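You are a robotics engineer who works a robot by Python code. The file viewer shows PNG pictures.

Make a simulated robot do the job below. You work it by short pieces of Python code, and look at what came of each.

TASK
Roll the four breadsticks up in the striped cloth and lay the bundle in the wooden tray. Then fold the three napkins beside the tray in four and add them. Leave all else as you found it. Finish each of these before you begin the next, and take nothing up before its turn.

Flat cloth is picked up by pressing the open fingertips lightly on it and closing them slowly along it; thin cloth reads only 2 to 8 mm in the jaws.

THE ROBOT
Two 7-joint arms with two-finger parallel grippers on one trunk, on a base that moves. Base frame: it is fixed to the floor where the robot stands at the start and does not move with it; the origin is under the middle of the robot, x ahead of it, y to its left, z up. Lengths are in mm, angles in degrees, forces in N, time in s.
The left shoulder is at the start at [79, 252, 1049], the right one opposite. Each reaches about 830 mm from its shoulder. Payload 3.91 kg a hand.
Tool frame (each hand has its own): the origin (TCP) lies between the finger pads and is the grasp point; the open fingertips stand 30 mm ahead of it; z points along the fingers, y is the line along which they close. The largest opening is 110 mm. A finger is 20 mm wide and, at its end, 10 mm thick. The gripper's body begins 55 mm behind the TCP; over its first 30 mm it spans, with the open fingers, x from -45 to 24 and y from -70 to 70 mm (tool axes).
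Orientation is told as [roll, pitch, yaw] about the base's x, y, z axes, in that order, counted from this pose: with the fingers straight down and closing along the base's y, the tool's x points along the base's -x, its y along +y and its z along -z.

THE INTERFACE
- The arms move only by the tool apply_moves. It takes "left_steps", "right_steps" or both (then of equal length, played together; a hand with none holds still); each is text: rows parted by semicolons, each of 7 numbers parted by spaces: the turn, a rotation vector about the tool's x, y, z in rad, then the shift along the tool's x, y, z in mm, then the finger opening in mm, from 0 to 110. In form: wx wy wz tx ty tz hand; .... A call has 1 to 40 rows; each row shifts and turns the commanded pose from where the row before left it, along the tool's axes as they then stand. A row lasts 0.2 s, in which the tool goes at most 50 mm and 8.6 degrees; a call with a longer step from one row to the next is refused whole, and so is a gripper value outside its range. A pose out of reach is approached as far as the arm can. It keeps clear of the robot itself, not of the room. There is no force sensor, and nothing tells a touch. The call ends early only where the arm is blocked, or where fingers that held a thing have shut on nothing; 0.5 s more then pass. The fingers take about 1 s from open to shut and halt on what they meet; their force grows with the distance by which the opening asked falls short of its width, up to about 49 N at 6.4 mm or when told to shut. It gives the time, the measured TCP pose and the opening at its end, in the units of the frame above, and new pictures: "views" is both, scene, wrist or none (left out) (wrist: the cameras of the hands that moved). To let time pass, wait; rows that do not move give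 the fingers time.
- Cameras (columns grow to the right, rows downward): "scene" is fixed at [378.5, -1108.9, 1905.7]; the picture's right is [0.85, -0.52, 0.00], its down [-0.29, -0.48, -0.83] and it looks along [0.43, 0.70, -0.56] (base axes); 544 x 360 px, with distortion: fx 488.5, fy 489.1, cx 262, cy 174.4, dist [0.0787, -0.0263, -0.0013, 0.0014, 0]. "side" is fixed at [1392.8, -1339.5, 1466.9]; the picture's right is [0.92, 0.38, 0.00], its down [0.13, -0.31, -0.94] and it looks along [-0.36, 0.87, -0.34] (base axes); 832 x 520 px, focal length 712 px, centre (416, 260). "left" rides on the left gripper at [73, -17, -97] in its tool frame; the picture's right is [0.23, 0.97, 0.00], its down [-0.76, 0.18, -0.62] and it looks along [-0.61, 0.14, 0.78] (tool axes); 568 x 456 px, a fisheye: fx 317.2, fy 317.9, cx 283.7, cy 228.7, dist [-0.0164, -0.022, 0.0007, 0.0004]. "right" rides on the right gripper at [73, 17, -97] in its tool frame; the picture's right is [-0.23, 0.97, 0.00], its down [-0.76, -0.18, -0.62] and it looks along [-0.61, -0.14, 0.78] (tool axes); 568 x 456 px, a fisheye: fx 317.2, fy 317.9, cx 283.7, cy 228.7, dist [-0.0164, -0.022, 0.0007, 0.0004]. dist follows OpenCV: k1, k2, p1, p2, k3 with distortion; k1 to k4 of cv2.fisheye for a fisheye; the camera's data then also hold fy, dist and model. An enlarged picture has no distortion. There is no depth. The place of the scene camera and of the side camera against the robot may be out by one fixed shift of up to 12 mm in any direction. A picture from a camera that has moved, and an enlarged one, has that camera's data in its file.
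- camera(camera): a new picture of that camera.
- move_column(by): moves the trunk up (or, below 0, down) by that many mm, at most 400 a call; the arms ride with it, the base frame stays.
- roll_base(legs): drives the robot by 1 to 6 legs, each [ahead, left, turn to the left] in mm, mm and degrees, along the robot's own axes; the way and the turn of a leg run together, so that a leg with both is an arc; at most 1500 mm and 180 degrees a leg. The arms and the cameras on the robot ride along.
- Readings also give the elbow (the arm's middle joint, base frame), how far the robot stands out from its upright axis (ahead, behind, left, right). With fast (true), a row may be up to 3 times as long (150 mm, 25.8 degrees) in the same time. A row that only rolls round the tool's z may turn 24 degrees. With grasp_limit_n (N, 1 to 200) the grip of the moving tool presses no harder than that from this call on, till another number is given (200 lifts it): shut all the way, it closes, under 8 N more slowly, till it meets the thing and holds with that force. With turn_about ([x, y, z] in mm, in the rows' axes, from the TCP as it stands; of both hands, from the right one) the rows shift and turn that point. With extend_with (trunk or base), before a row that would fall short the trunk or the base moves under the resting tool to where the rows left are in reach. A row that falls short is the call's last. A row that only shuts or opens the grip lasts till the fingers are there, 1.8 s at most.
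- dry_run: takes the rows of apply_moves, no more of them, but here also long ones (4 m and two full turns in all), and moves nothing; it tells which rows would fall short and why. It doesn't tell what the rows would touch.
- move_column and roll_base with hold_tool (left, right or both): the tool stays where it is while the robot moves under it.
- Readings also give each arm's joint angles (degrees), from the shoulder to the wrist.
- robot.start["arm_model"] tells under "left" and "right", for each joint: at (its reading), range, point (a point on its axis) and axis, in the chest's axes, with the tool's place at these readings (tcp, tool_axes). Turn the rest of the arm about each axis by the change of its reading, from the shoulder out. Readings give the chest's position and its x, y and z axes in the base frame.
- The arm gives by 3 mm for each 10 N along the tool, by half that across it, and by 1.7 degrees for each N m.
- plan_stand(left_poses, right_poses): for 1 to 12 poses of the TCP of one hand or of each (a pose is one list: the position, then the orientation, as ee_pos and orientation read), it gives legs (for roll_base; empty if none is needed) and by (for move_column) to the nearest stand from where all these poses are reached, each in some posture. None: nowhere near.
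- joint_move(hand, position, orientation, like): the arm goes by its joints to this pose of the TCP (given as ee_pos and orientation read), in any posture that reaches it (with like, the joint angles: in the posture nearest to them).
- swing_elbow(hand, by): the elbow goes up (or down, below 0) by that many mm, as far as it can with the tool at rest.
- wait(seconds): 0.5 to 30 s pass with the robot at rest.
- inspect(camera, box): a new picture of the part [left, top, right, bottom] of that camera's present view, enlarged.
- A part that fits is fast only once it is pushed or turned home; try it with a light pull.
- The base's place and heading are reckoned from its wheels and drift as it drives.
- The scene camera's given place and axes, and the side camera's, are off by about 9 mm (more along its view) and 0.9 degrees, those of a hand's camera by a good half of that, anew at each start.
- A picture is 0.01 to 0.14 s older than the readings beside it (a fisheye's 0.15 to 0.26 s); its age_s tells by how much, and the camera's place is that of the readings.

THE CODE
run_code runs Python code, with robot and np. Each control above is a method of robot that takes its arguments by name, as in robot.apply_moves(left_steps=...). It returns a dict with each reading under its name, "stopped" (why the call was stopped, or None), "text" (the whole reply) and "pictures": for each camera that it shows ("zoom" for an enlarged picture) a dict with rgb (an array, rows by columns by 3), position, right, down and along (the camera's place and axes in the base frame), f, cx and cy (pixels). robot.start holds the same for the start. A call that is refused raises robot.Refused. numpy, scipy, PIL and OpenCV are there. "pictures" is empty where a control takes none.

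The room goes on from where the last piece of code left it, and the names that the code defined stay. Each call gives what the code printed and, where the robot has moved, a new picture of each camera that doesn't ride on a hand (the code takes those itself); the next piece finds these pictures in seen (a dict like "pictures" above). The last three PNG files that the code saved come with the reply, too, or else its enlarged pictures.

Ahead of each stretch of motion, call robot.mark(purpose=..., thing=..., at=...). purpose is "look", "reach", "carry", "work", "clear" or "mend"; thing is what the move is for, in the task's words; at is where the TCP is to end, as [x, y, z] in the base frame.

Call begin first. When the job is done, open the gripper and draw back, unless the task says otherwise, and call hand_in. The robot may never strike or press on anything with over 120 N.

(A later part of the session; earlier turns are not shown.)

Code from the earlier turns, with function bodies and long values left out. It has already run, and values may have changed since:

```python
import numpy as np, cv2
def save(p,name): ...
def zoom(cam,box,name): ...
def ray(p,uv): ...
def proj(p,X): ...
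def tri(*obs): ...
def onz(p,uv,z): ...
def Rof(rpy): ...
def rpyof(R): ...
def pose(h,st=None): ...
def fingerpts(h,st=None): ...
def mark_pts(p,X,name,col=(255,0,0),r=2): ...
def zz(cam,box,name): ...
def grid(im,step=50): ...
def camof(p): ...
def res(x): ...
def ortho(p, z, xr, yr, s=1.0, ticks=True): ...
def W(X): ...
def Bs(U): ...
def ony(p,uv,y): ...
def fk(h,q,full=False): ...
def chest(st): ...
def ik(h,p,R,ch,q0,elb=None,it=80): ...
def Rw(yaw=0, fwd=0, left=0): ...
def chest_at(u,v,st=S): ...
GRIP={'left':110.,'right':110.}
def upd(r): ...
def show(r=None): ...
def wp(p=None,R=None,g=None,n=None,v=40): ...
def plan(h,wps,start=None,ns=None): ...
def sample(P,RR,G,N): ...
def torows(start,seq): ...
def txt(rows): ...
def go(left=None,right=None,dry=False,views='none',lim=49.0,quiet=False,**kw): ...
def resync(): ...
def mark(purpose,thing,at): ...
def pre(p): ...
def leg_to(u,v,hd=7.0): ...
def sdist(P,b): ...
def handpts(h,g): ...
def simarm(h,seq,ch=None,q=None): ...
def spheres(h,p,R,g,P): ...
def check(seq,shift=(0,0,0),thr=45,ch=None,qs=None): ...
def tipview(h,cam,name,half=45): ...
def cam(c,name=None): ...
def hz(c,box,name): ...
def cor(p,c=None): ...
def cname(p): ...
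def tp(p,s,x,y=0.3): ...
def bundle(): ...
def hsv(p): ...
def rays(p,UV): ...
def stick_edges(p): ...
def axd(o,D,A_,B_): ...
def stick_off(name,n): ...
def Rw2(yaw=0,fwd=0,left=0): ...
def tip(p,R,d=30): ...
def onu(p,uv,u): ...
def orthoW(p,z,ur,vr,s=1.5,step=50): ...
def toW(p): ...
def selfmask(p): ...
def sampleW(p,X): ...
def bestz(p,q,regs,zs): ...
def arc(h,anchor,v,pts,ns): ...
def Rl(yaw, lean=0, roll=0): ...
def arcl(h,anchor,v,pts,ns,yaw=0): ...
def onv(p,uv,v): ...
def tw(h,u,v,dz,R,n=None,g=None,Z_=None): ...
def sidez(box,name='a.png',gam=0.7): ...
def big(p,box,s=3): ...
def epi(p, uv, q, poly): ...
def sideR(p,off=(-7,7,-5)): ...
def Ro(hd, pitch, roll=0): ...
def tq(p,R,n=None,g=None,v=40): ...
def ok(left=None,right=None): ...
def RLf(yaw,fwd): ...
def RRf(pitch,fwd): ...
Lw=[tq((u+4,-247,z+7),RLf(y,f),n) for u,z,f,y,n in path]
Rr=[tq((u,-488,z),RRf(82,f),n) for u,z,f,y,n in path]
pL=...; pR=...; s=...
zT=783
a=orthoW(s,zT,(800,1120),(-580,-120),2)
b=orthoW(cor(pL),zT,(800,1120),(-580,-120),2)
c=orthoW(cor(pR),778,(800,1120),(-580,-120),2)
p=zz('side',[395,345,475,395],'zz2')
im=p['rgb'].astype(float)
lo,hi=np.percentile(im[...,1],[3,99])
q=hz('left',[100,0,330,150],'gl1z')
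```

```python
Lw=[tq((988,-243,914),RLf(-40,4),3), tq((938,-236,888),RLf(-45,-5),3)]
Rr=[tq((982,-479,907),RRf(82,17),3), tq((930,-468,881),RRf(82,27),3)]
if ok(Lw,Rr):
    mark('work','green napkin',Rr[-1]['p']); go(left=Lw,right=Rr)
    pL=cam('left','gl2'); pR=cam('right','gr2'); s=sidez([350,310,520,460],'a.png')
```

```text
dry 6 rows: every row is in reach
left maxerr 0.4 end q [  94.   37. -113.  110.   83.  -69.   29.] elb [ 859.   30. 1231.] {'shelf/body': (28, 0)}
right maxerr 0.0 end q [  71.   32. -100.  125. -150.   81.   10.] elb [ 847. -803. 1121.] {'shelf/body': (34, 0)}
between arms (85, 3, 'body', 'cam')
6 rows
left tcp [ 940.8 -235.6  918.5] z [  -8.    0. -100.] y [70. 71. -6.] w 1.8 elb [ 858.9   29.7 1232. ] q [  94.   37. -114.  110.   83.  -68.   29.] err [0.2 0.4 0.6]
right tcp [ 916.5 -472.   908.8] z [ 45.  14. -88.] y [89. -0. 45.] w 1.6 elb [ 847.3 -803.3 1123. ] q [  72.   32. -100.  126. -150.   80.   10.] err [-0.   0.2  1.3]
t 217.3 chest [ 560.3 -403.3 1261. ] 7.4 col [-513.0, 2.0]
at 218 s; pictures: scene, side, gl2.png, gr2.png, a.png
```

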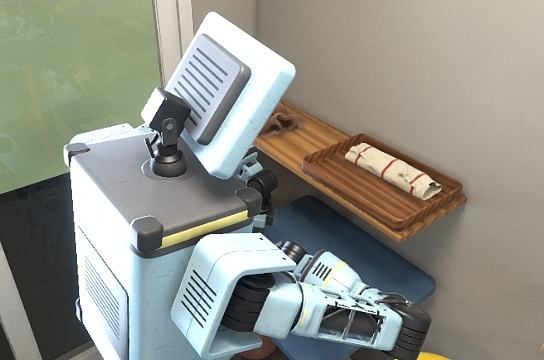

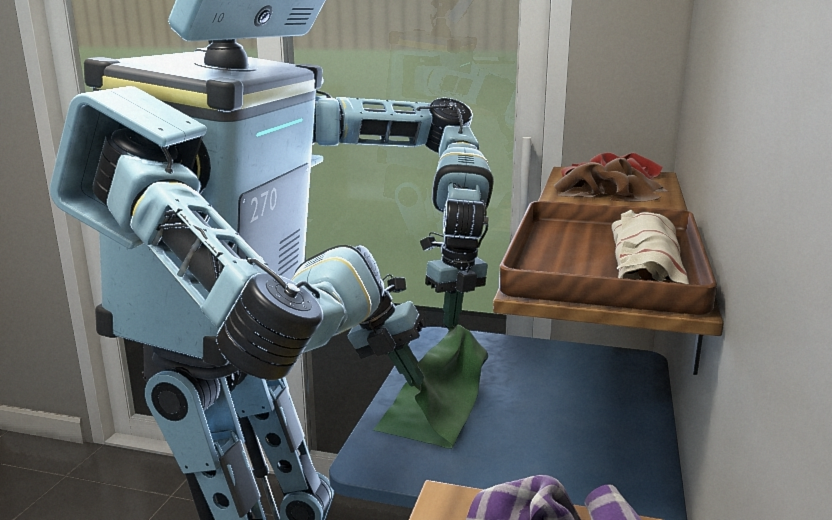

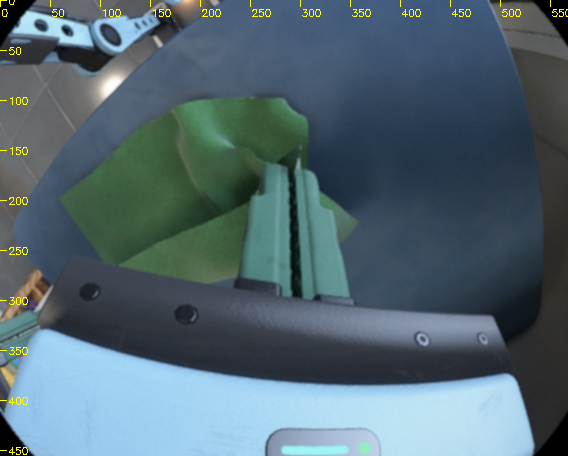

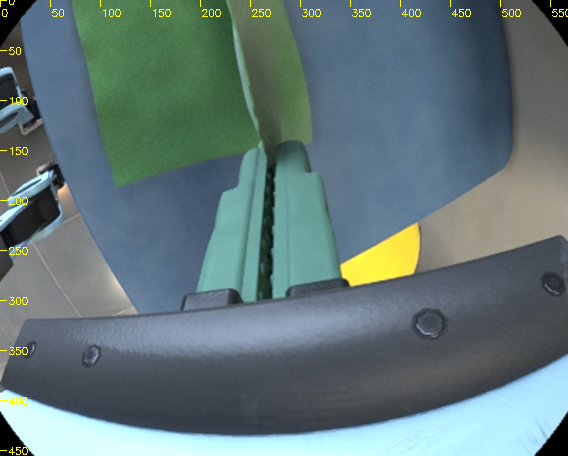

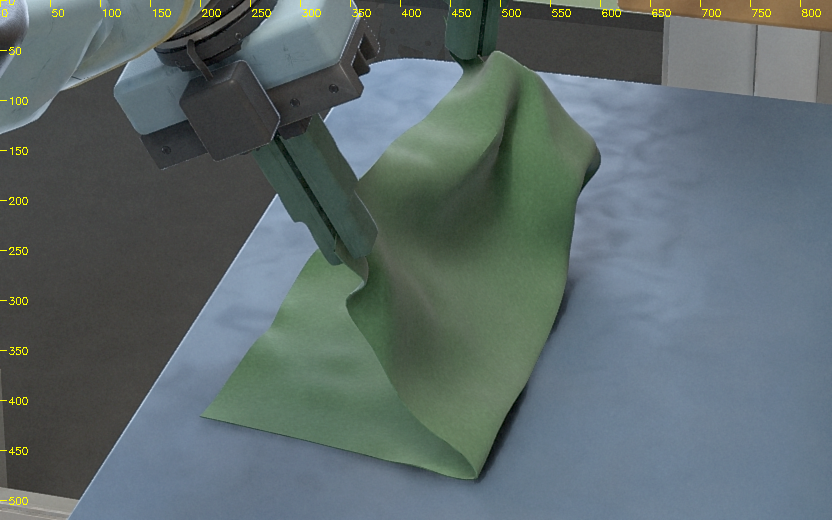

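```python
q=hz('left',[150,70,380,260],'gl2z'); save(grid(q['rgb']),'b.png')
b=orthoW(cor(pL),zT,(800,1060),(-520,-140),2.5); save(b,'o2.png')
print(W(onz(cor(pL),(60,201),zT)), W(onz(cor(pR),(116,186),778)), W(onz(s,(200,416),zT)), W(onz(s,(476,478),zT)))
```

```text
[ 861.  -489.4  783. ] [ 851.2 -472.4  778. ] [ 856.6 -483.3  783. ] [1002.4 -499.6  783. ]
at 218 s; pictures: b.png, o2.png
```

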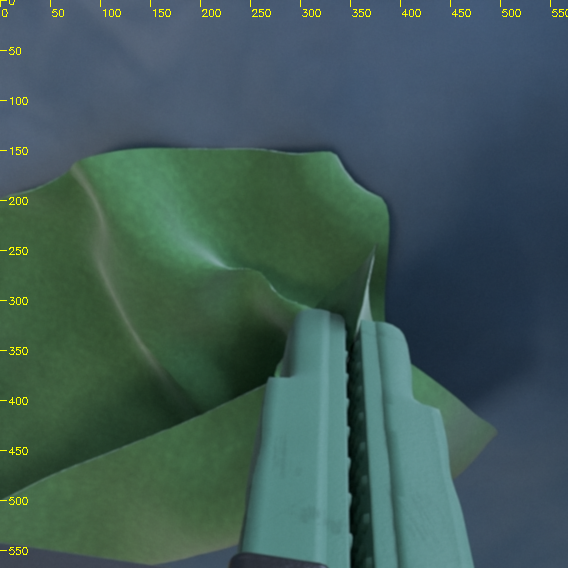

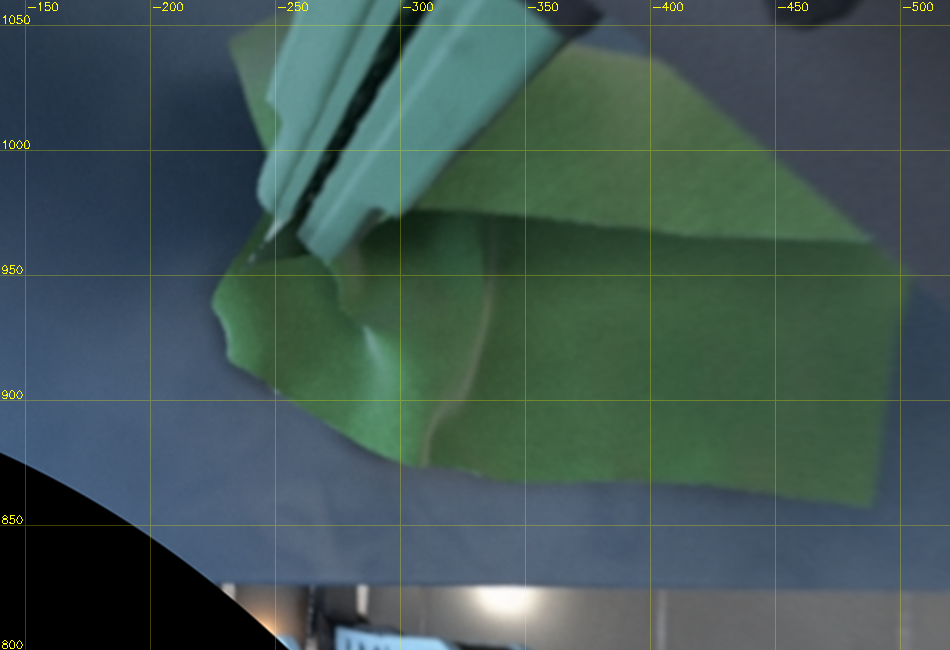

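```python
Lw=[tq((931,-241,846),RLf(-55,-2),2), tq((931,-244,803),RLf(-63,0),2), tq((932,-245,785.5),RLf(-65,0),2)]
Rr=[tq((892,-460,846),RRf(82,38),2), tq((869,-455,806),RRf(82,45),2), tq((863,-454,788),RRf(82,47),2)]
if ok(Lw,Rr):
    mark('work','green napkin',Rr[-1]['p']); go(left=Lw,right=Rr)
    pL=cam('left','gl3'); pR=cam('right','gr3'); s=sidez([350,330,520,470],'a.png')
```

```text
dry 6 rows: right hand would fall short: row 4, 5 (row 4: joint 3, 5 at its end (1 is at the shoulder); short by 23.0 mm and 4.0 degrees; the last pose is in reach with the trunk moved by -100.0 mm; with extend_with the robot looks for a place from which the rows are in reach)
left maxerr 0.2 end q [  85.   32. -120.  103.   68.  -58.   16.] elb [ 865.    2. 1178.] {'table/finger': (8, 5)}
right maxerr 32.5 end q [  79.    1. -139.  117. -163.   92.   54.] elb [ 889. -640. 1131.] {'table/finger': (3, 5)}
between arms (95, 0, 'body', 'cam')
at 218 s; pictures: scene, side
```

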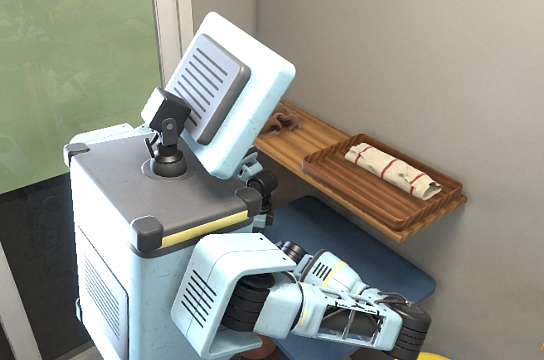

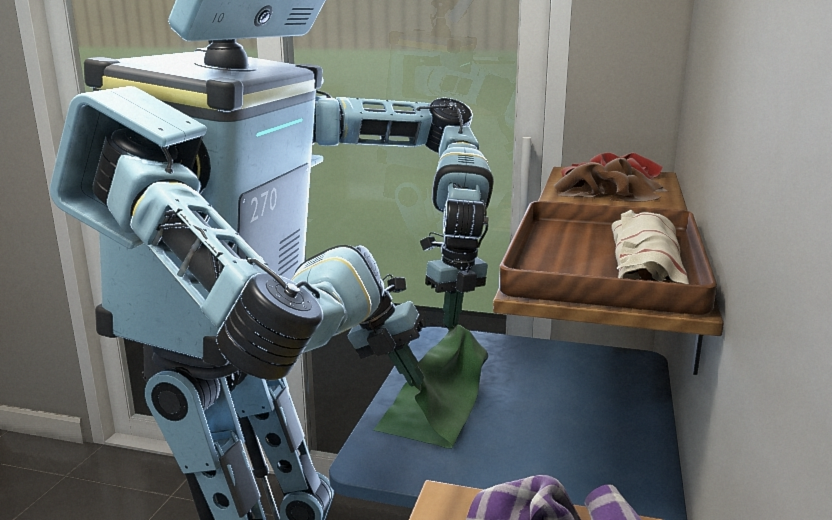

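```python
for pit,fw in[(82,30),(82,35),(70,35),(70,40),(60,40),(60,45)]:
    Rr=[tq((892,-460,846),RRf((82+pit)/2,(27+fw)/2),2), tq((869,-455,806),RRf(pit,fw),2), tq((863,-454,788),RRf(pit,fw),2)]
    print(pit,fw); ok(Lw,Rr)
print(robot.start['arm_model']['right'].keys()); print([j['range'] for j in robot.start['arm_model']['right']['joints']] if 'joints' in robot.start['arm_model']['right'] else robot.start['arm_model']['right'])
```

```text
82 30
dry 6 rows: every row is in reach
left maxerr 0.2 end q [  85.   32. -120.  103.   68.  -58.   16.] elb [ 865.    2. 1178.] {'table/finger': (8, 5)}
right maxerr 0.4 end q [  79.   14. -134.  120. -164.   76.   44.] elb [ 887. -712. 1138.] {'table/finger': (5, 5)}
between arms (90, 0, 'body', 'cam')
82 35
dry 6 rows: every row is in reach
left maxerr 0.2 end q [  85.   32. -120.  103.   68.  -58.   16.] elb [ 865.    2. 1178.] {'table/finger': (8, 5)}
right maxerr 1.4 end q [  87.    1. -146.  120. -164.   77.   61.] elb [ 904. -643. 1173.] {'table/finger': (4, 5)}
between arms (91, 0, 'body', 'cam')
70 35
dry 6 rows: right hand would fall short: row 3, 4, 6 (row 3: joint 5 at its end (1 is at the shoulder); short by 27.0 mm and 4.0 degrees; another posture of the arm reaches the last pose; with extend_with the robot looks for a place from which the rows are in reach)
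left maxerr 0.2 end q [  85.   32. -120.  103.   68.  -58.   16.] elb [ 865.    2. 1178.] {'table/finger': (8, 5)}
right maxerr 54.2 end q [  69.   31. -113.  121. -159.   64.   15.] elb [ 839. -800. 1103.] {'table/finger': (2, 5)}
between arms (99, 0, 'body', 'cam')
70 40
dry 6 rows: right hand would fall short: row 2, 3, 4, 6 (row 2: joint 5 at its end (1 is at the shoulder); short by 8.0 mm and 1.0 degrees; another posture of the arm reaches the last pose; with extend_with the robot looks for a place from which the rows are in reach)
left maxerr 0.2 end q [  85.   32. -120.  103.   68.  -58.   16.] elb [ 865.    2. 1178.] {'table/finger': (8, 5)}
right maxerr 75.7 end q [  63.   34. -104.  123. -161.   68.    9.] elb [ 819. -815. 1087.] {'table/finger': (2, 5)}
between arms (100, 0, 'body', 'cam')
60 40
dry 6 rows: right hand would fall short: row 2, 3, 4, 5, 6 (row 2: joint 5 at its end (1 is at the shoulder); short by 18.0 mm and 4.0 degrees; another posture of the arm reaches the last pose; with extend_with the robot looks for a place from which the rows are in reach)
left maxerr 0.2 end q [  85.   32. -120.  103.   68.  -58.   16.] elb [ 865.    2. 1178.] {'table/finger': (8, 5)}
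right maxerr 44.6 end q [ -22.    0.  -17.  120. -162.   50.  -96.] elb [ 444. -647.  954.] {'table/finger': (1, 5), 'table/body': (35, 5)}
between arms (107, 0, 'body', 'cam')
60 45
dry 6 rows: right hand would fall short: row 2, 3, 4, 6 (row 2: joint 5 at its end (1 is at the shoulder); short by 24.0 mm and 6.0 degrees; another posture of the arm reaches the last pose; with extend_with the robot looks for a place from which the rows are in reach)
left maxerr 0.2 end q [  85.   32. -120.  103.   68.  -58.   16.] elb [ 865.    2. 1178.] {'table/finger': (8, 5)}
right maxerr 80.1 end q [  65.   39. -111.  120. -164.   47.    3.] elb [ 810. -840. 1100.] {'table/finger': (0, 5), 'table/body': (31, 5)}
between arms (108, 0, 'body', 'cam')
dict_keys(['at', 'range', 'point', 'axis', 'slides', 'tcp', 'tool_axes'])
{'at': [130.52, 64.86, -87.2, 117.88, -82.66, 96.97, -126.22], 'range': [[-66.0, 170.0], [-23.0, 147.0], [-147.0, 147.0], [2.0, 144.0], [-164.0, 164.0], [-115.0, 115.0], [-172.0, 172.0]], 'point': [[20.0, -182.0, 0.0], [20.0, -252.0, 0.0], [52.2, -342.4, 27.6], [147.1, -540.5, 110.6], [207.0, -480.1, 168.3], [296.5, -313.3, 256.7], [326.5, -313.3, 210.5]], 'axis': [[0.0, -1.0, 0.0], [0.6497, 0.0, -0.7602], [0.323, -0.9053, 0.276], [-0.6826, -0.0208, 0.7305], [0.4285, 0.7984, 0.4231], [-0.6744, 0.5942, -0.4384], [0.545, -0.0001, -0.8385]], 'slides': [False, False, False, False, False, False, False], 'tcp': [400.1, -313.3, 97.3], 'tool_axes': [[-0.8385, 0.0041, -0.545], [0.0035, 1.0, 0.0022], [0.545, -0.0001, -0.8385]]}
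at 218 s; pictures: scene, side
```

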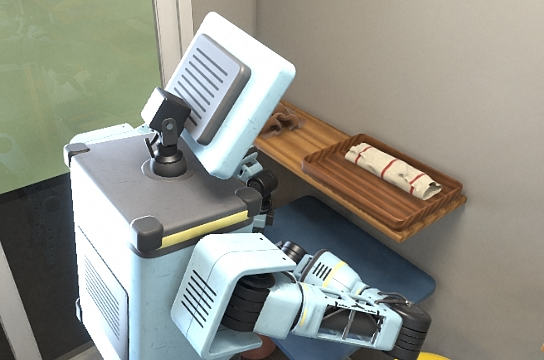

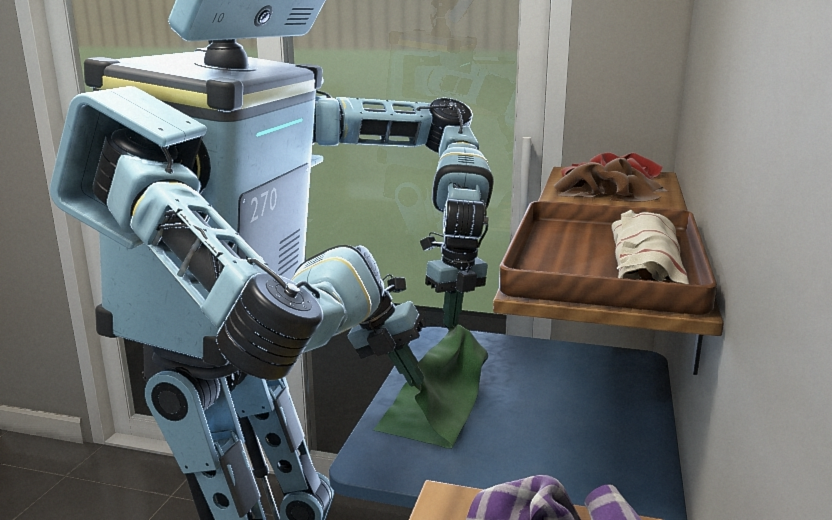

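```python
Rr=[tq((892,-460,846),RRf(86,30),2), tq((869,-455,804),RRf(90,33),2), tq((863,-454,785),RRf(90,33),2)]
if ok(Lw,Rr):
    mark('work','green napkin',Rr[-1]['p']); go(left=Lw,right=Rr)
    pL=cam('left','gl3'); pR=cam('right','gr3'); s=sidez([350,330,520,470],'a.png')
```

```text
dry 6 rows: every row is in reach
left maxerr 0.2 end q [  85.   32. -120.  103.   68.  -58.   16.] elb [ 865.    2. 1178.] {'table/finger': (8, 5)}
right maxerr 0.3 end q [  71.   13. -125.  117. -163.   88.   36.] elb [ 867. -708. 1094.] {'table/finger': (3, 5)}
between arms (83, 2, 'body', 'cam')
6 rows
left tcp [ 932.9 -244.8  816.8] z [   0.   -0. -100.] y [90. 43.  0.] w 1.8 elb [ 865.7    1.6 1180.1] q [  85.   32. -121.  103.   68.  -58.   16.] err [0.9 0.2 1.3]
right tcp [ 847.7 -453.4  812.3] z [ 55.  -0. -84.] y [84.  0. 55.] w 1.6 elb [ 861.7 -713.4 1088.1] q [  69.   14. -123.  117. -164.   89.   34.] err [1.  0.6 2.1]
t 219.3 chest [ 559.4 -403.2 1261.5] 7.3 col [-513.0, 2.0]
at 219 s; pictures: scene, side, gl3.png, gr3.png, a.png
```

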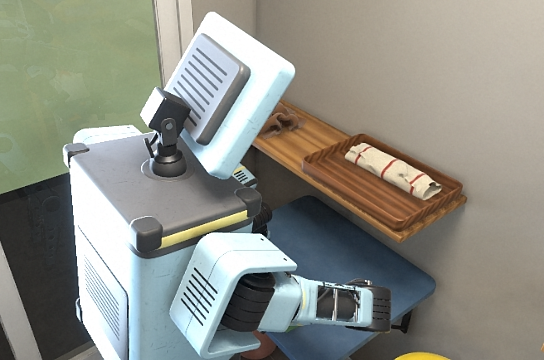

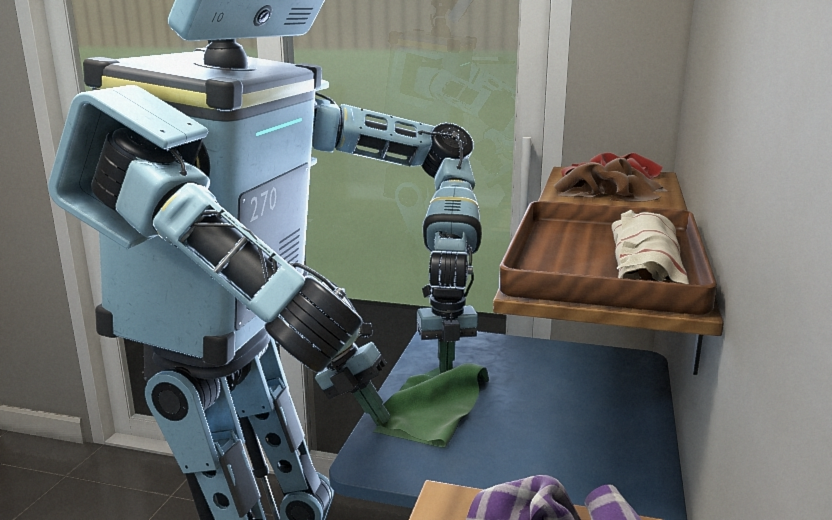

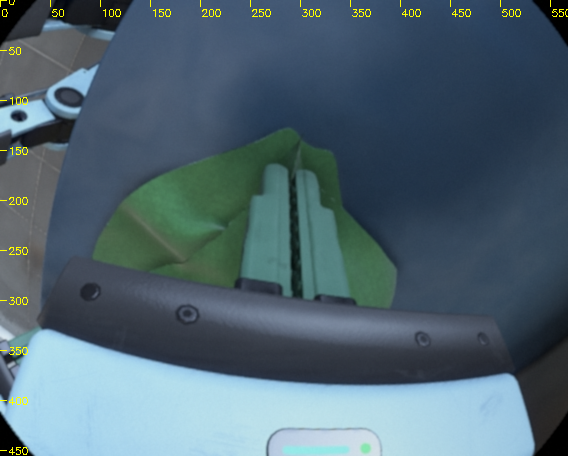

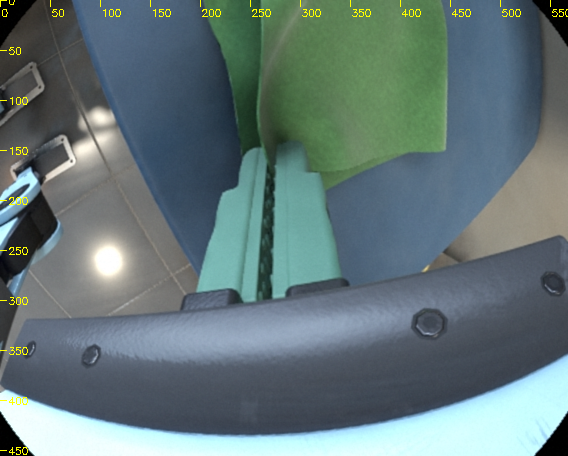

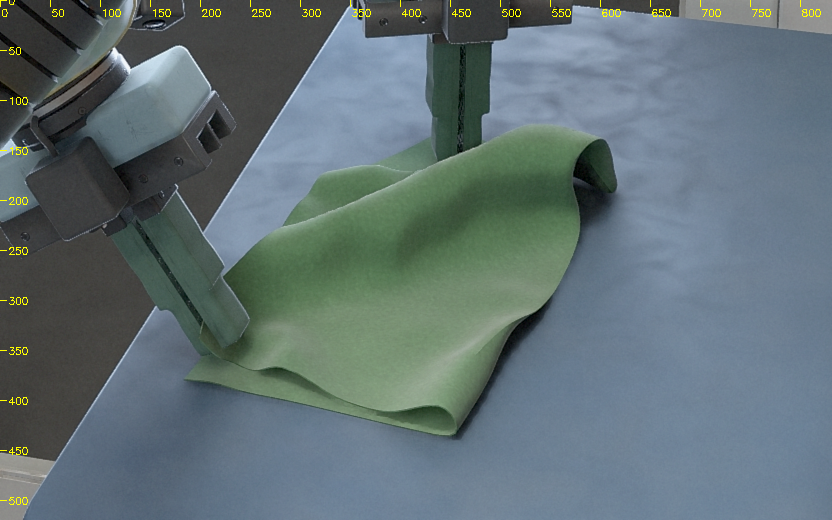

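```python
q=hz('left',[220,100,400,240],'gl3z'); save(grid(q['rgb']),'b.png')
b=orthoW(cor(pL),zT,(830,1060),(-400,-160),3.5); save(b,'o2.png')
print(W(onz(s,(185,379),zT)), W(onz(s,(456,435),zT)))
```

```text
[ 858.8 -489.4  783. ] [ 991.3 -500.3  783. ]
at 219 s; pictures: b.png, o2.png
```

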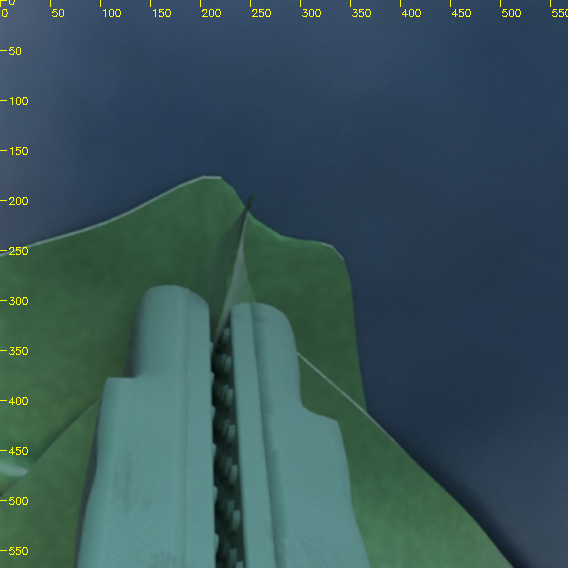

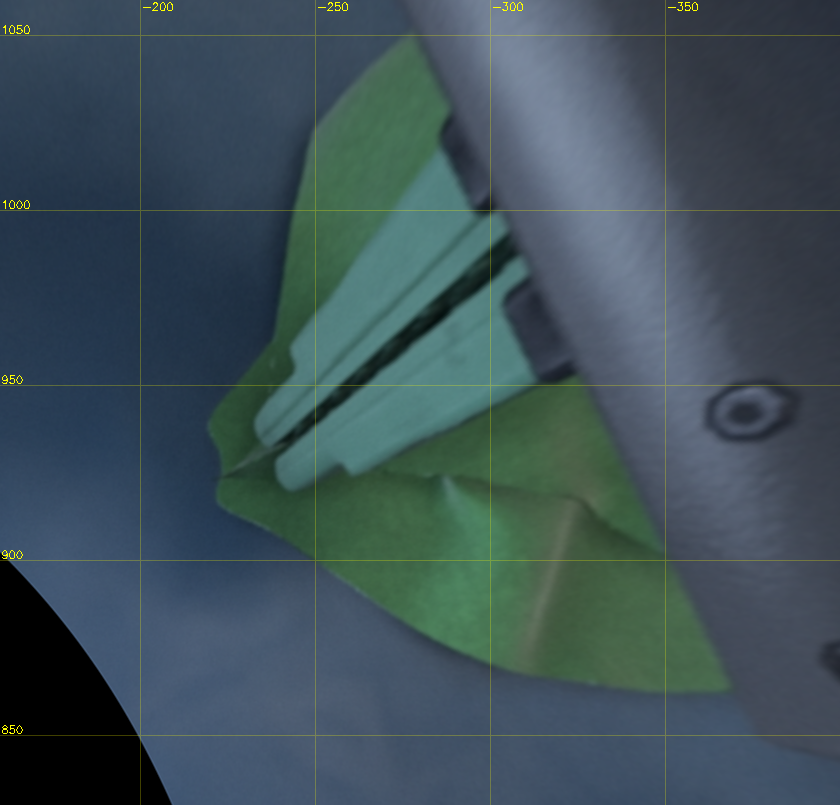

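```python
Lw=[tq((928,-244,784.3),RLf(-63,0),1), tq((892,-233,784.3),RLf(-46,0),5)]
mark('work','green napkin',Lw[-1]['p']); go(left=Lw)
pL=cam('left','gl4'); s=sidez([350,330,520,470],'a.png'); b=orthoW(cor(pL),zT,(830,1060),(-400,-160),3.5); save(b,'o2.png')
```

```text
6 rows
left tcp [ 893.4 -233.1  816.4] z [   1.   -0. -100.] y [73. 69.  0.] w 1.8 elb [ 847.6   26.8 1168. ] q [  82.   36. -119.  111.   61.  -61.   39.] err [ 1.4 -0.1  2.1]
right tcp [ 847.7 -453.4  812.3] z [ 55.   0. -84.] y [84. -0. 55.] w 1.6 elb [ 861.7 -713.4 1088.1] q [  69.   14. -123.  117. -164.   89.   34.] err [1.  0.6 2.1]
t 220.9 chest [ 559.6 -403.2 1261.4] 7.3 col [-513.0, 2.0]
at 221 s; pictures: scene, side, gl4.png, a.png, o2.png
```

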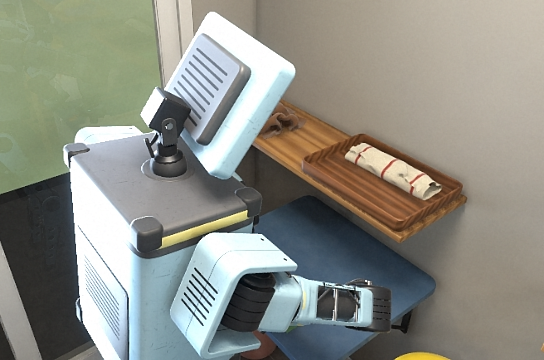

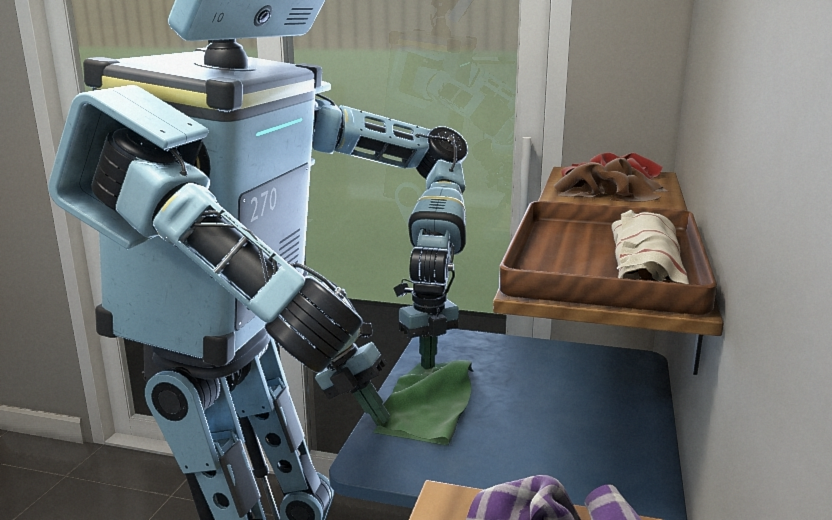

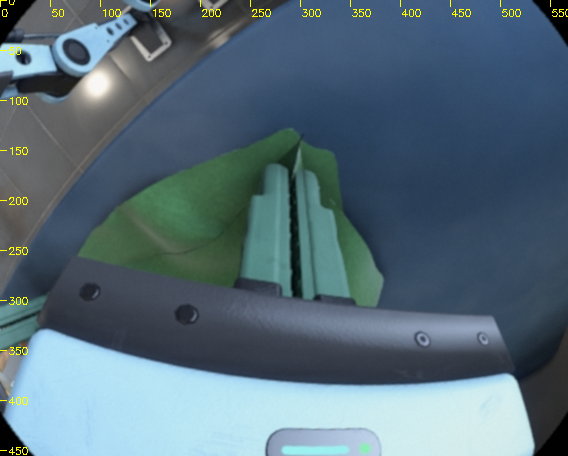

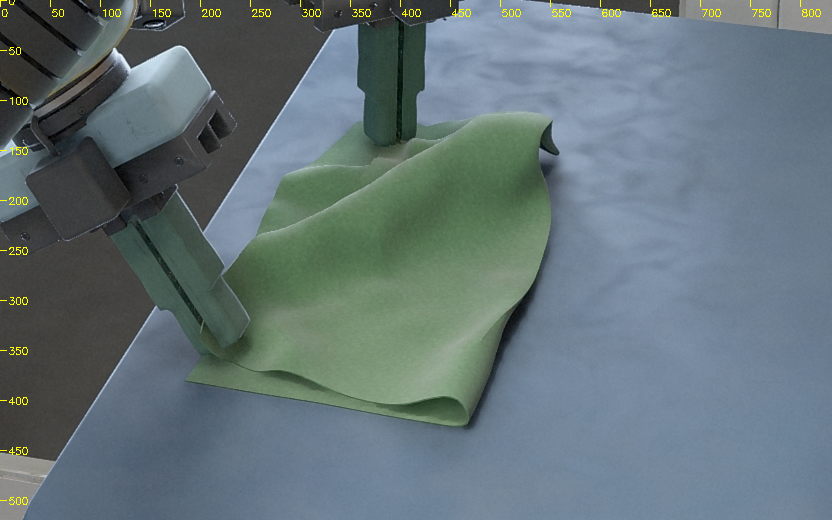

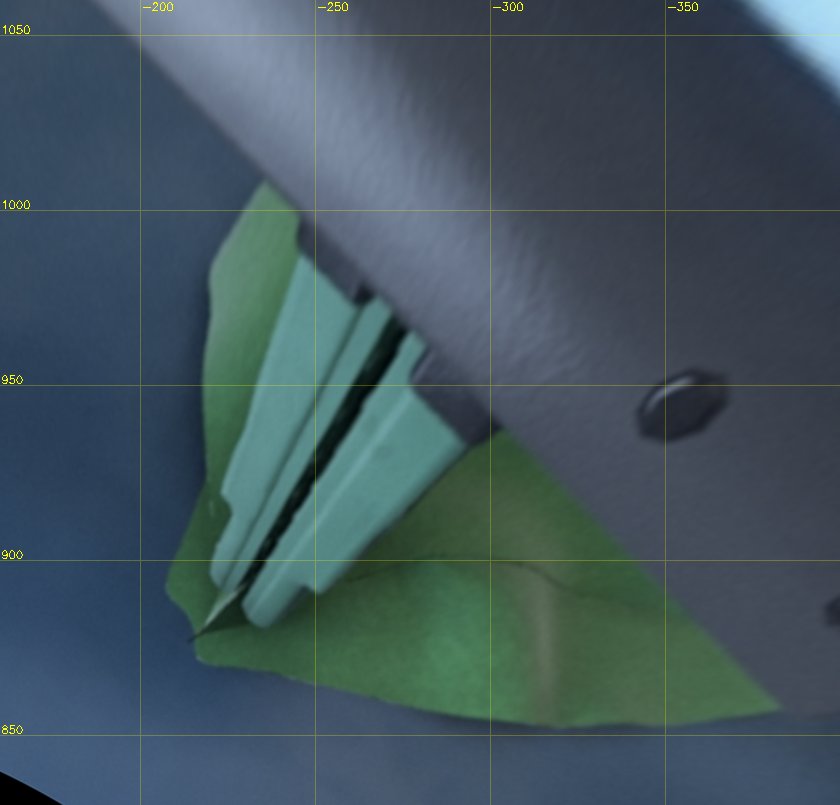

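```python
RL=RLf(-45,0)
Lw=[tq((882,-221,784.6),RL,3), tq((881,-220,790),RL,1), tq((871,-213,790),RL,2), tq((870,-212,786.3),RL,1)]
Rr=[tq((863,-454,785),RRf(90,33),3), tq((863,-455,790),RRf(90,33),1), tq((862,-463,790),RRf(90,33),2), tq((862,-464,786),RRf(90,33),1)]
if ok(Lw,Rr):
    mark('work','green napkin',Lw[-1]['p']); go(left=Lw,right=Rr)
    pL=cam('left','gl5'); s=sidez([350,330,520,470],'a.png'); b=orthoW(cor(pL),zT,(830,1060),(-400,-160),3.5); save(b,'o2.png')
```

```text
dry 7 rows: every row is in reach
left maxerr 0.1 end q [  81.   41. -120.  116.   57.  -61.   42.] elb [ 832.   47. 1169.] {'table/finger': (7, 0)}
right maxerr 0.1 end q [  70.   15. -126.  118. -164.   88.   35.] elb [ 864. -719. 1095.] {'table/finger': (3, 2)}
between arms (74, 0, 'body', 'cam')
7 rows
left tcp [ 870.7 -213.3  816.9] z [   0.   -1. -100.] y [71. 70. -0.] w 1.8 elb [ 834.1   47.7 1171.1] q [  82.   41. -121.  116.   57.  -60.   42.] err [ 0.7 -1.3  0.6]
right tcp [ 846.2 -462.5  812.7] z [ 54.   0. -84.] y [84. -0. 54.] w 1.6 elb [ 866. -719. 1095.] q [  71.   15. -125.  118. -164.   88.   35.] err [0.6 1.5 1.5]
t 222.9 chest [ 560.5 -403.2 1261.1] 7.5 col [-513.0, 2.0]
at 223 s; pictures: scene, side, gl5.png, a.png, o2.png
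```

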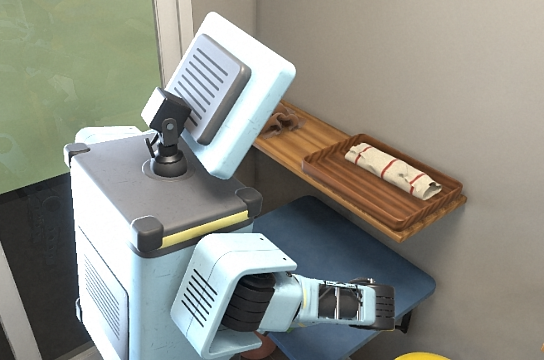

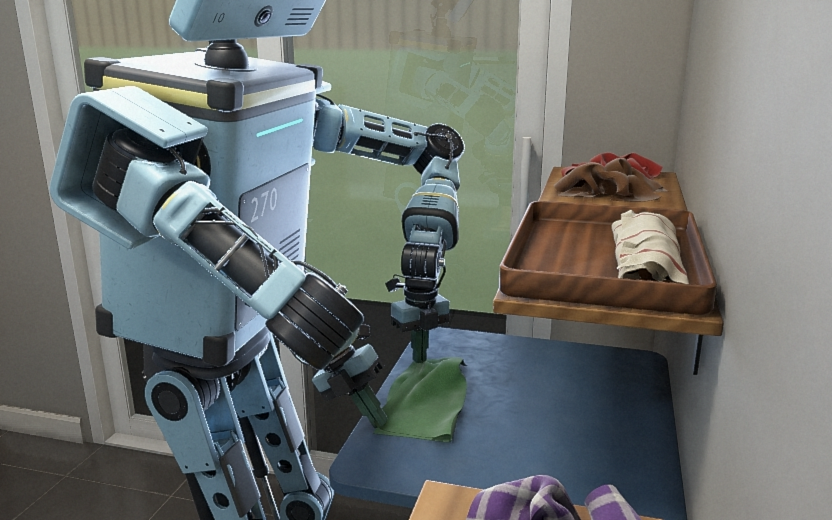

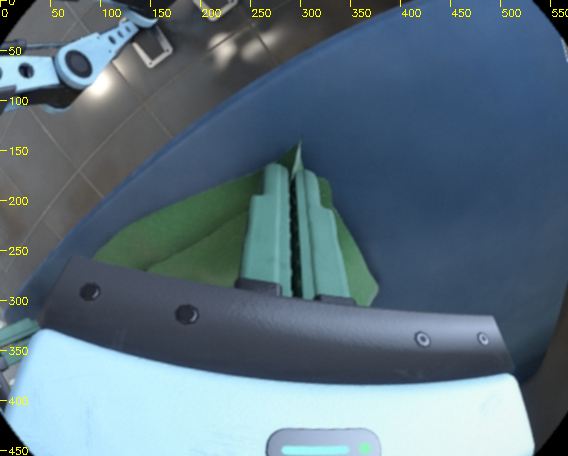

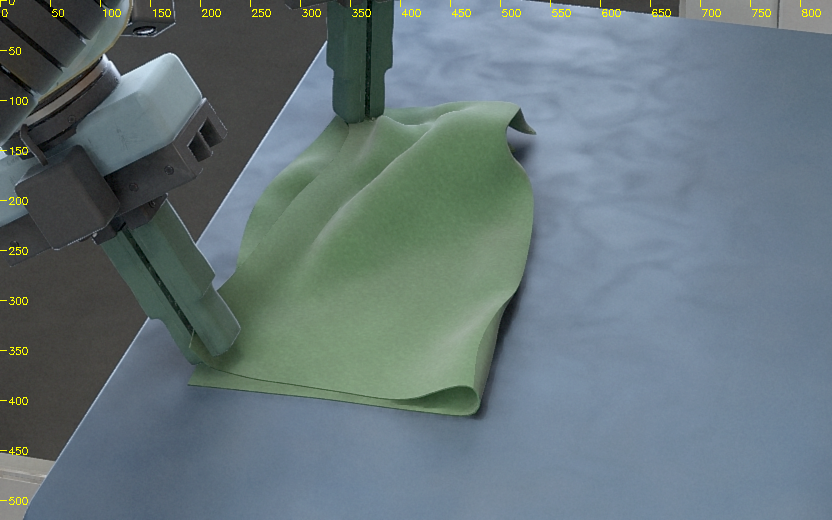

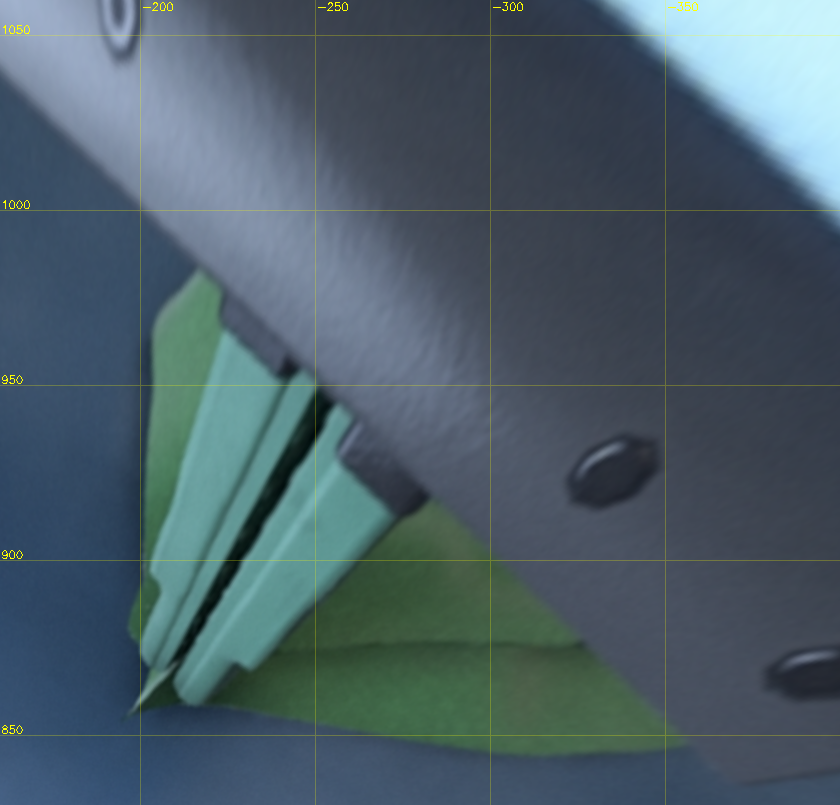

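```python
GRIP['left']=2; GRIP['right']=2
Lw=[tq((870,-213,786.5),RL,1,3), tq((870,-213,787),RL,3,22), tq((869,-213,796),RL,1,26), tq((868,-225,835),RLf(-35,3),2,28), tq((872,-262,875),RLf(-15,8),2,28)]
Rr=[tq((862,-463,786.5),RRf(90,33),1,8), tq((846,-463,785.5),RRf(90,12),3,12), tq((836,-463,787),RRf(90,6),1,12), tq((850,-463,830),RRf(90,3),2,20), tq((905,-455,875),Rw(-110,0),2,28)]
if ok(Lw,Rr):
    mark('clear','green napkin',Lw[-1]['p']); go(left=Lw,right=Rr)
    pL=cam('left','gl6'); pR=cam('right','gr6'); s=sidez([350,330,520,470],'a.png')
```

```text
dry 10 rows: every row is in reach
left maxerr 0.5 end q [  84.   38. -110.  129.   55.  -76.   83.] elb [ 848.   33. 1183.] {'table/finger': (9, 0)}
right maxerr 0.0 end q [  83.   22. -104.  111. -109.   77.   22.] elb [ 889. -753. 1174.] {'table/finger': (2, 0)}
between arms (65, 7, 'body', 'cam')
10 rows
left tcp [ 867.8 -261.9  904.9] z [ 14.   0. -99.] y [26. 96.  4.] w 26.2 elb [ 847.1   33.1 1184. ] q [  84.   38. -110.  129.   54.  -77.   83.] err [0.  0.1 0.2]
right tcp [ 905.2 -454.4  905.8] z [  -0.    0. -100.] y [ 94. -35.  -0.] w 28.5 elb [ 887.6 -753.9 1171.9] q [  83.   22. -103.  110. -110.   77.   22.] err [0.2 0.6 0.8]
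t 225.5 chest [ 559.5 -403.  1261.7] 7.2 col [-513.0, 2.0]
at 226 s; pictures: scene, side, gl6.png, gr6.png, a.png
```

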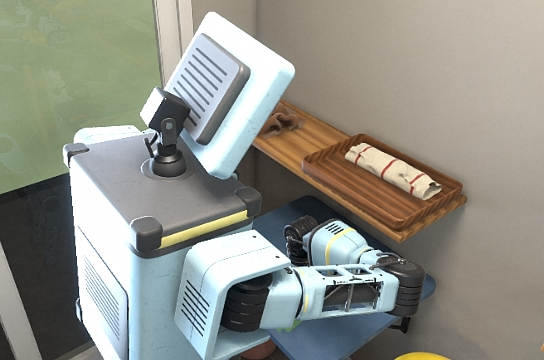

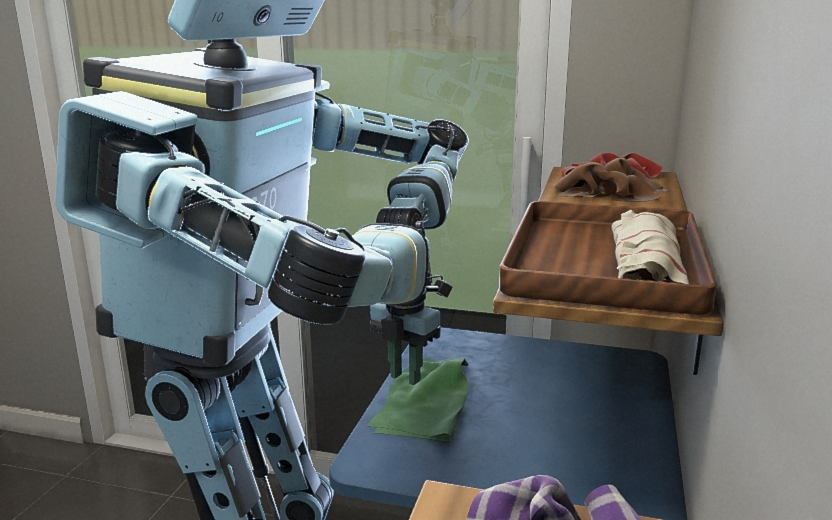

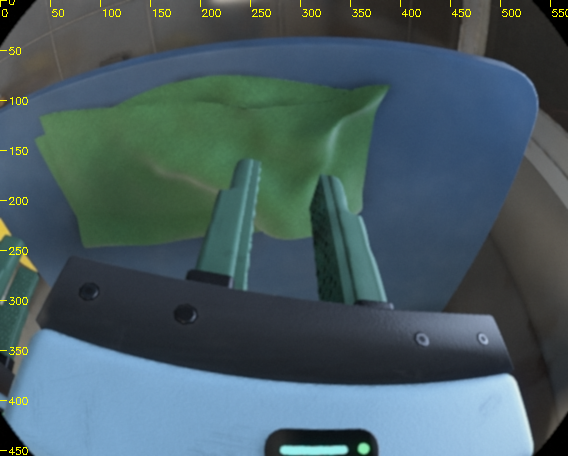

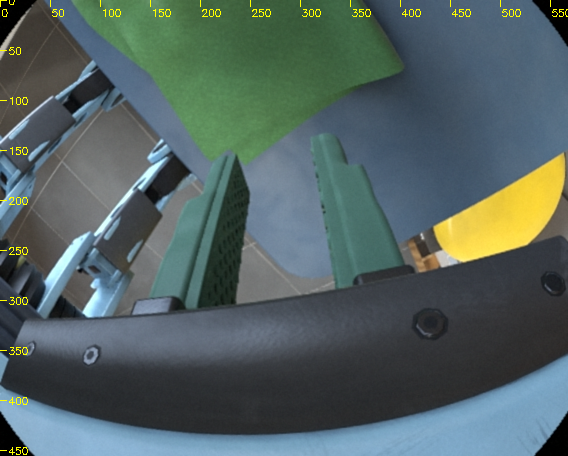

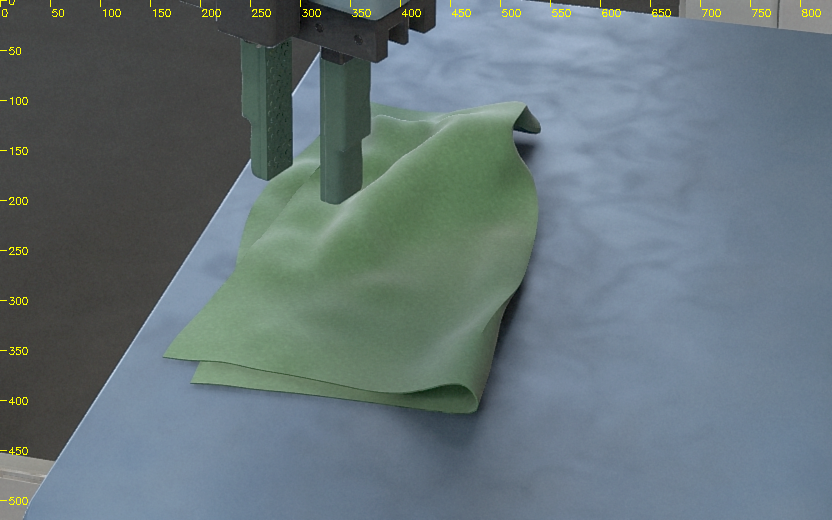

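```python
q=hz('left',[20,50,410,270],'gl6z')
a=orthoW(cor(pL),786,(810,1050),(-530,-160),2.4); b=orthoW(s,786,(810,1050),(-530,-160),2.4); save(np.vstack([a,b]),'o2.png'); save(grid(q['rgb']),'b.png')
```

```text
at 226 s; pictures: o2.png, b.png
```

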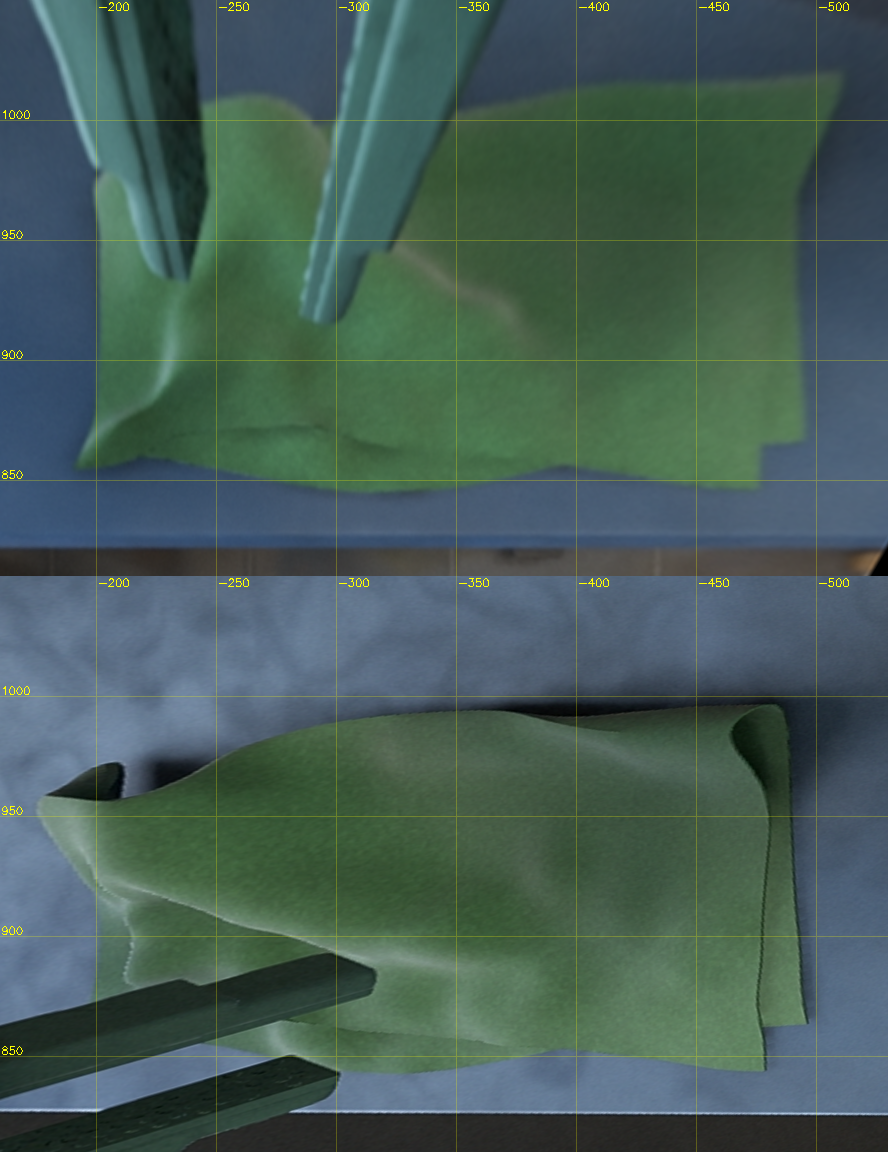

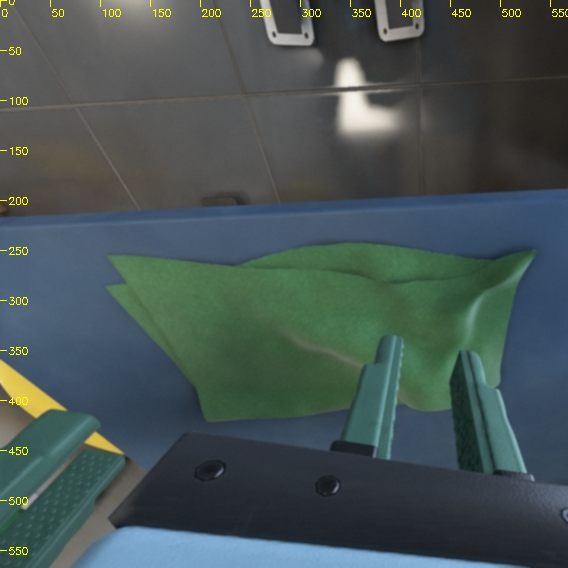

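```python
RA=Rl(0,12); RB=Rl(-180,8)
Lw=[tq((876,-305,860),Rl(-5,11),3,28), tq((879,-340,815),RA,4,28), tq((880,-341,793),RA,2,28), tq((880,-341,785.5),RA,2,28)]
Rr=[tq((962,-415,868),Rl(-140,4),3,28), tq((969,-338,815),Rl(-177,8),4,28), tq((968,-333,786),RB,2,28), tq((968,-333,778.2),RB,2,28)]
ok(Lw,Rr)
```

```text
dry 13 rows: every row is in reach
left maxerr 0.4 end q [  70.   22. -111.  112.   42.  -76.  103.] elb [ 858.  -52. 1106.] {'table/finger': (6, 12)}
right maxerr 0.4 end q [  69.   -6.  -97.   58. -105.   75.   66.] elb [ 868. -592. 1101.] {'shelf/wrist': (43, 6), 'table/finger': (0, 12)}
between arms (19, 4, 'body', 'body')
at 226 s; pictures: scene, side
```

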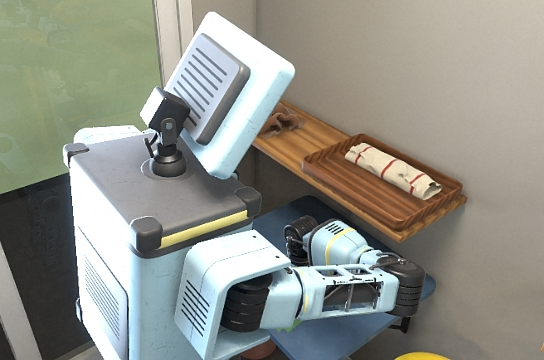

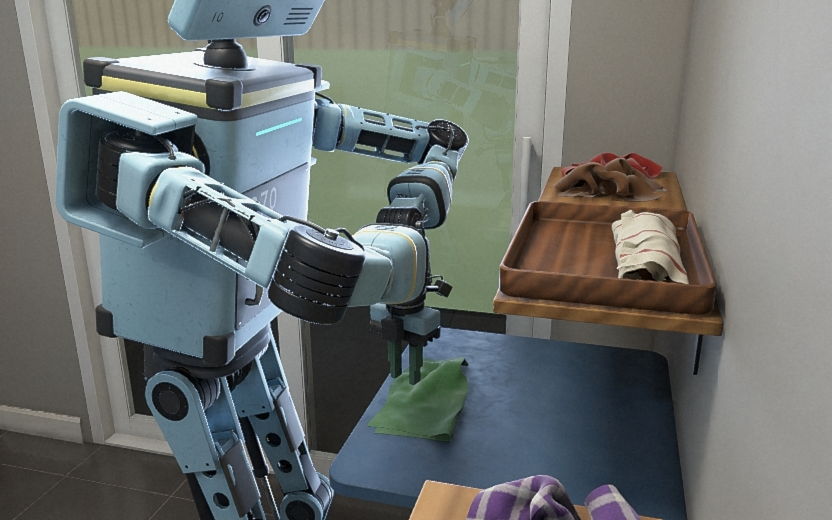

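```python
RA=Rl(0,17); RB=Rl(-180,6)
Lw=[tq((873,-295,862),Rl(-4,14),4,28), tq((878,-339,818),RA,4,28), tq((880,-341,793),RA,2,28), tq((880,-341,786),RA,2,28)]
Rr=[tq((966,-425,866),Rl(-155,4),4,28), tq((971,-338,815),Rl(-179,6),4,28), tq((969,-333,786),RB,2,28), tq((969,-333,778.2),RB,2,28)]
if ok(Lw,Rr):
    mark('reach','green napkin',Lw[-1]['p']); go(left=Lw,right=Rr)
    pL=cam('left','gl7'); pR=cam('right','gr7'); s=sidez([350,300,520,470],'a.png')
```

```text
dry 14 rows: every row is in reach
left maxerr 0.4 end q [  69.   22. -112.  113.   35.  -78.  107.] elb [ 855.  -53. 1100.] {'table/finger': (6, 13)}
right maxerr 0.4 end q [  69.   -5.  -98.   60. -107.   74.   69.] elb [ 868. -596. 1101.] {'shelf/wrist': (45, 7), 'table/finger': (0, 13)}
between arms (34, 11, 'body', 'body')
14 rows
left tcp [ 871.6 -342.1  818.4] z [ 30.  -1. -96.] y [  0. 100.  -1.] w 25.9 elb [ 856.8  -52.7 1100.9] q [  70.   22. -112.  114.   35.  -78.  107.] err [ 0.4 -1.1  3.7]
right tcp [ 972.7 -331.7  810.4] z [-10.   0. -99.] y [  -1. -100.    0.] w 27.8 elb [ 870.9 -595.5 1103. ] q [  70.   -5.  -98.   60. -106.   74.   69.] err [0.6 1.3 2.4]
t 229.1 chest [ 559.6 -403.3 1261. ] 7.4 col [-513.0, 2.0]
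at 229 s; pictures: scene, side, gl7.png, gr7.png, a.png
```

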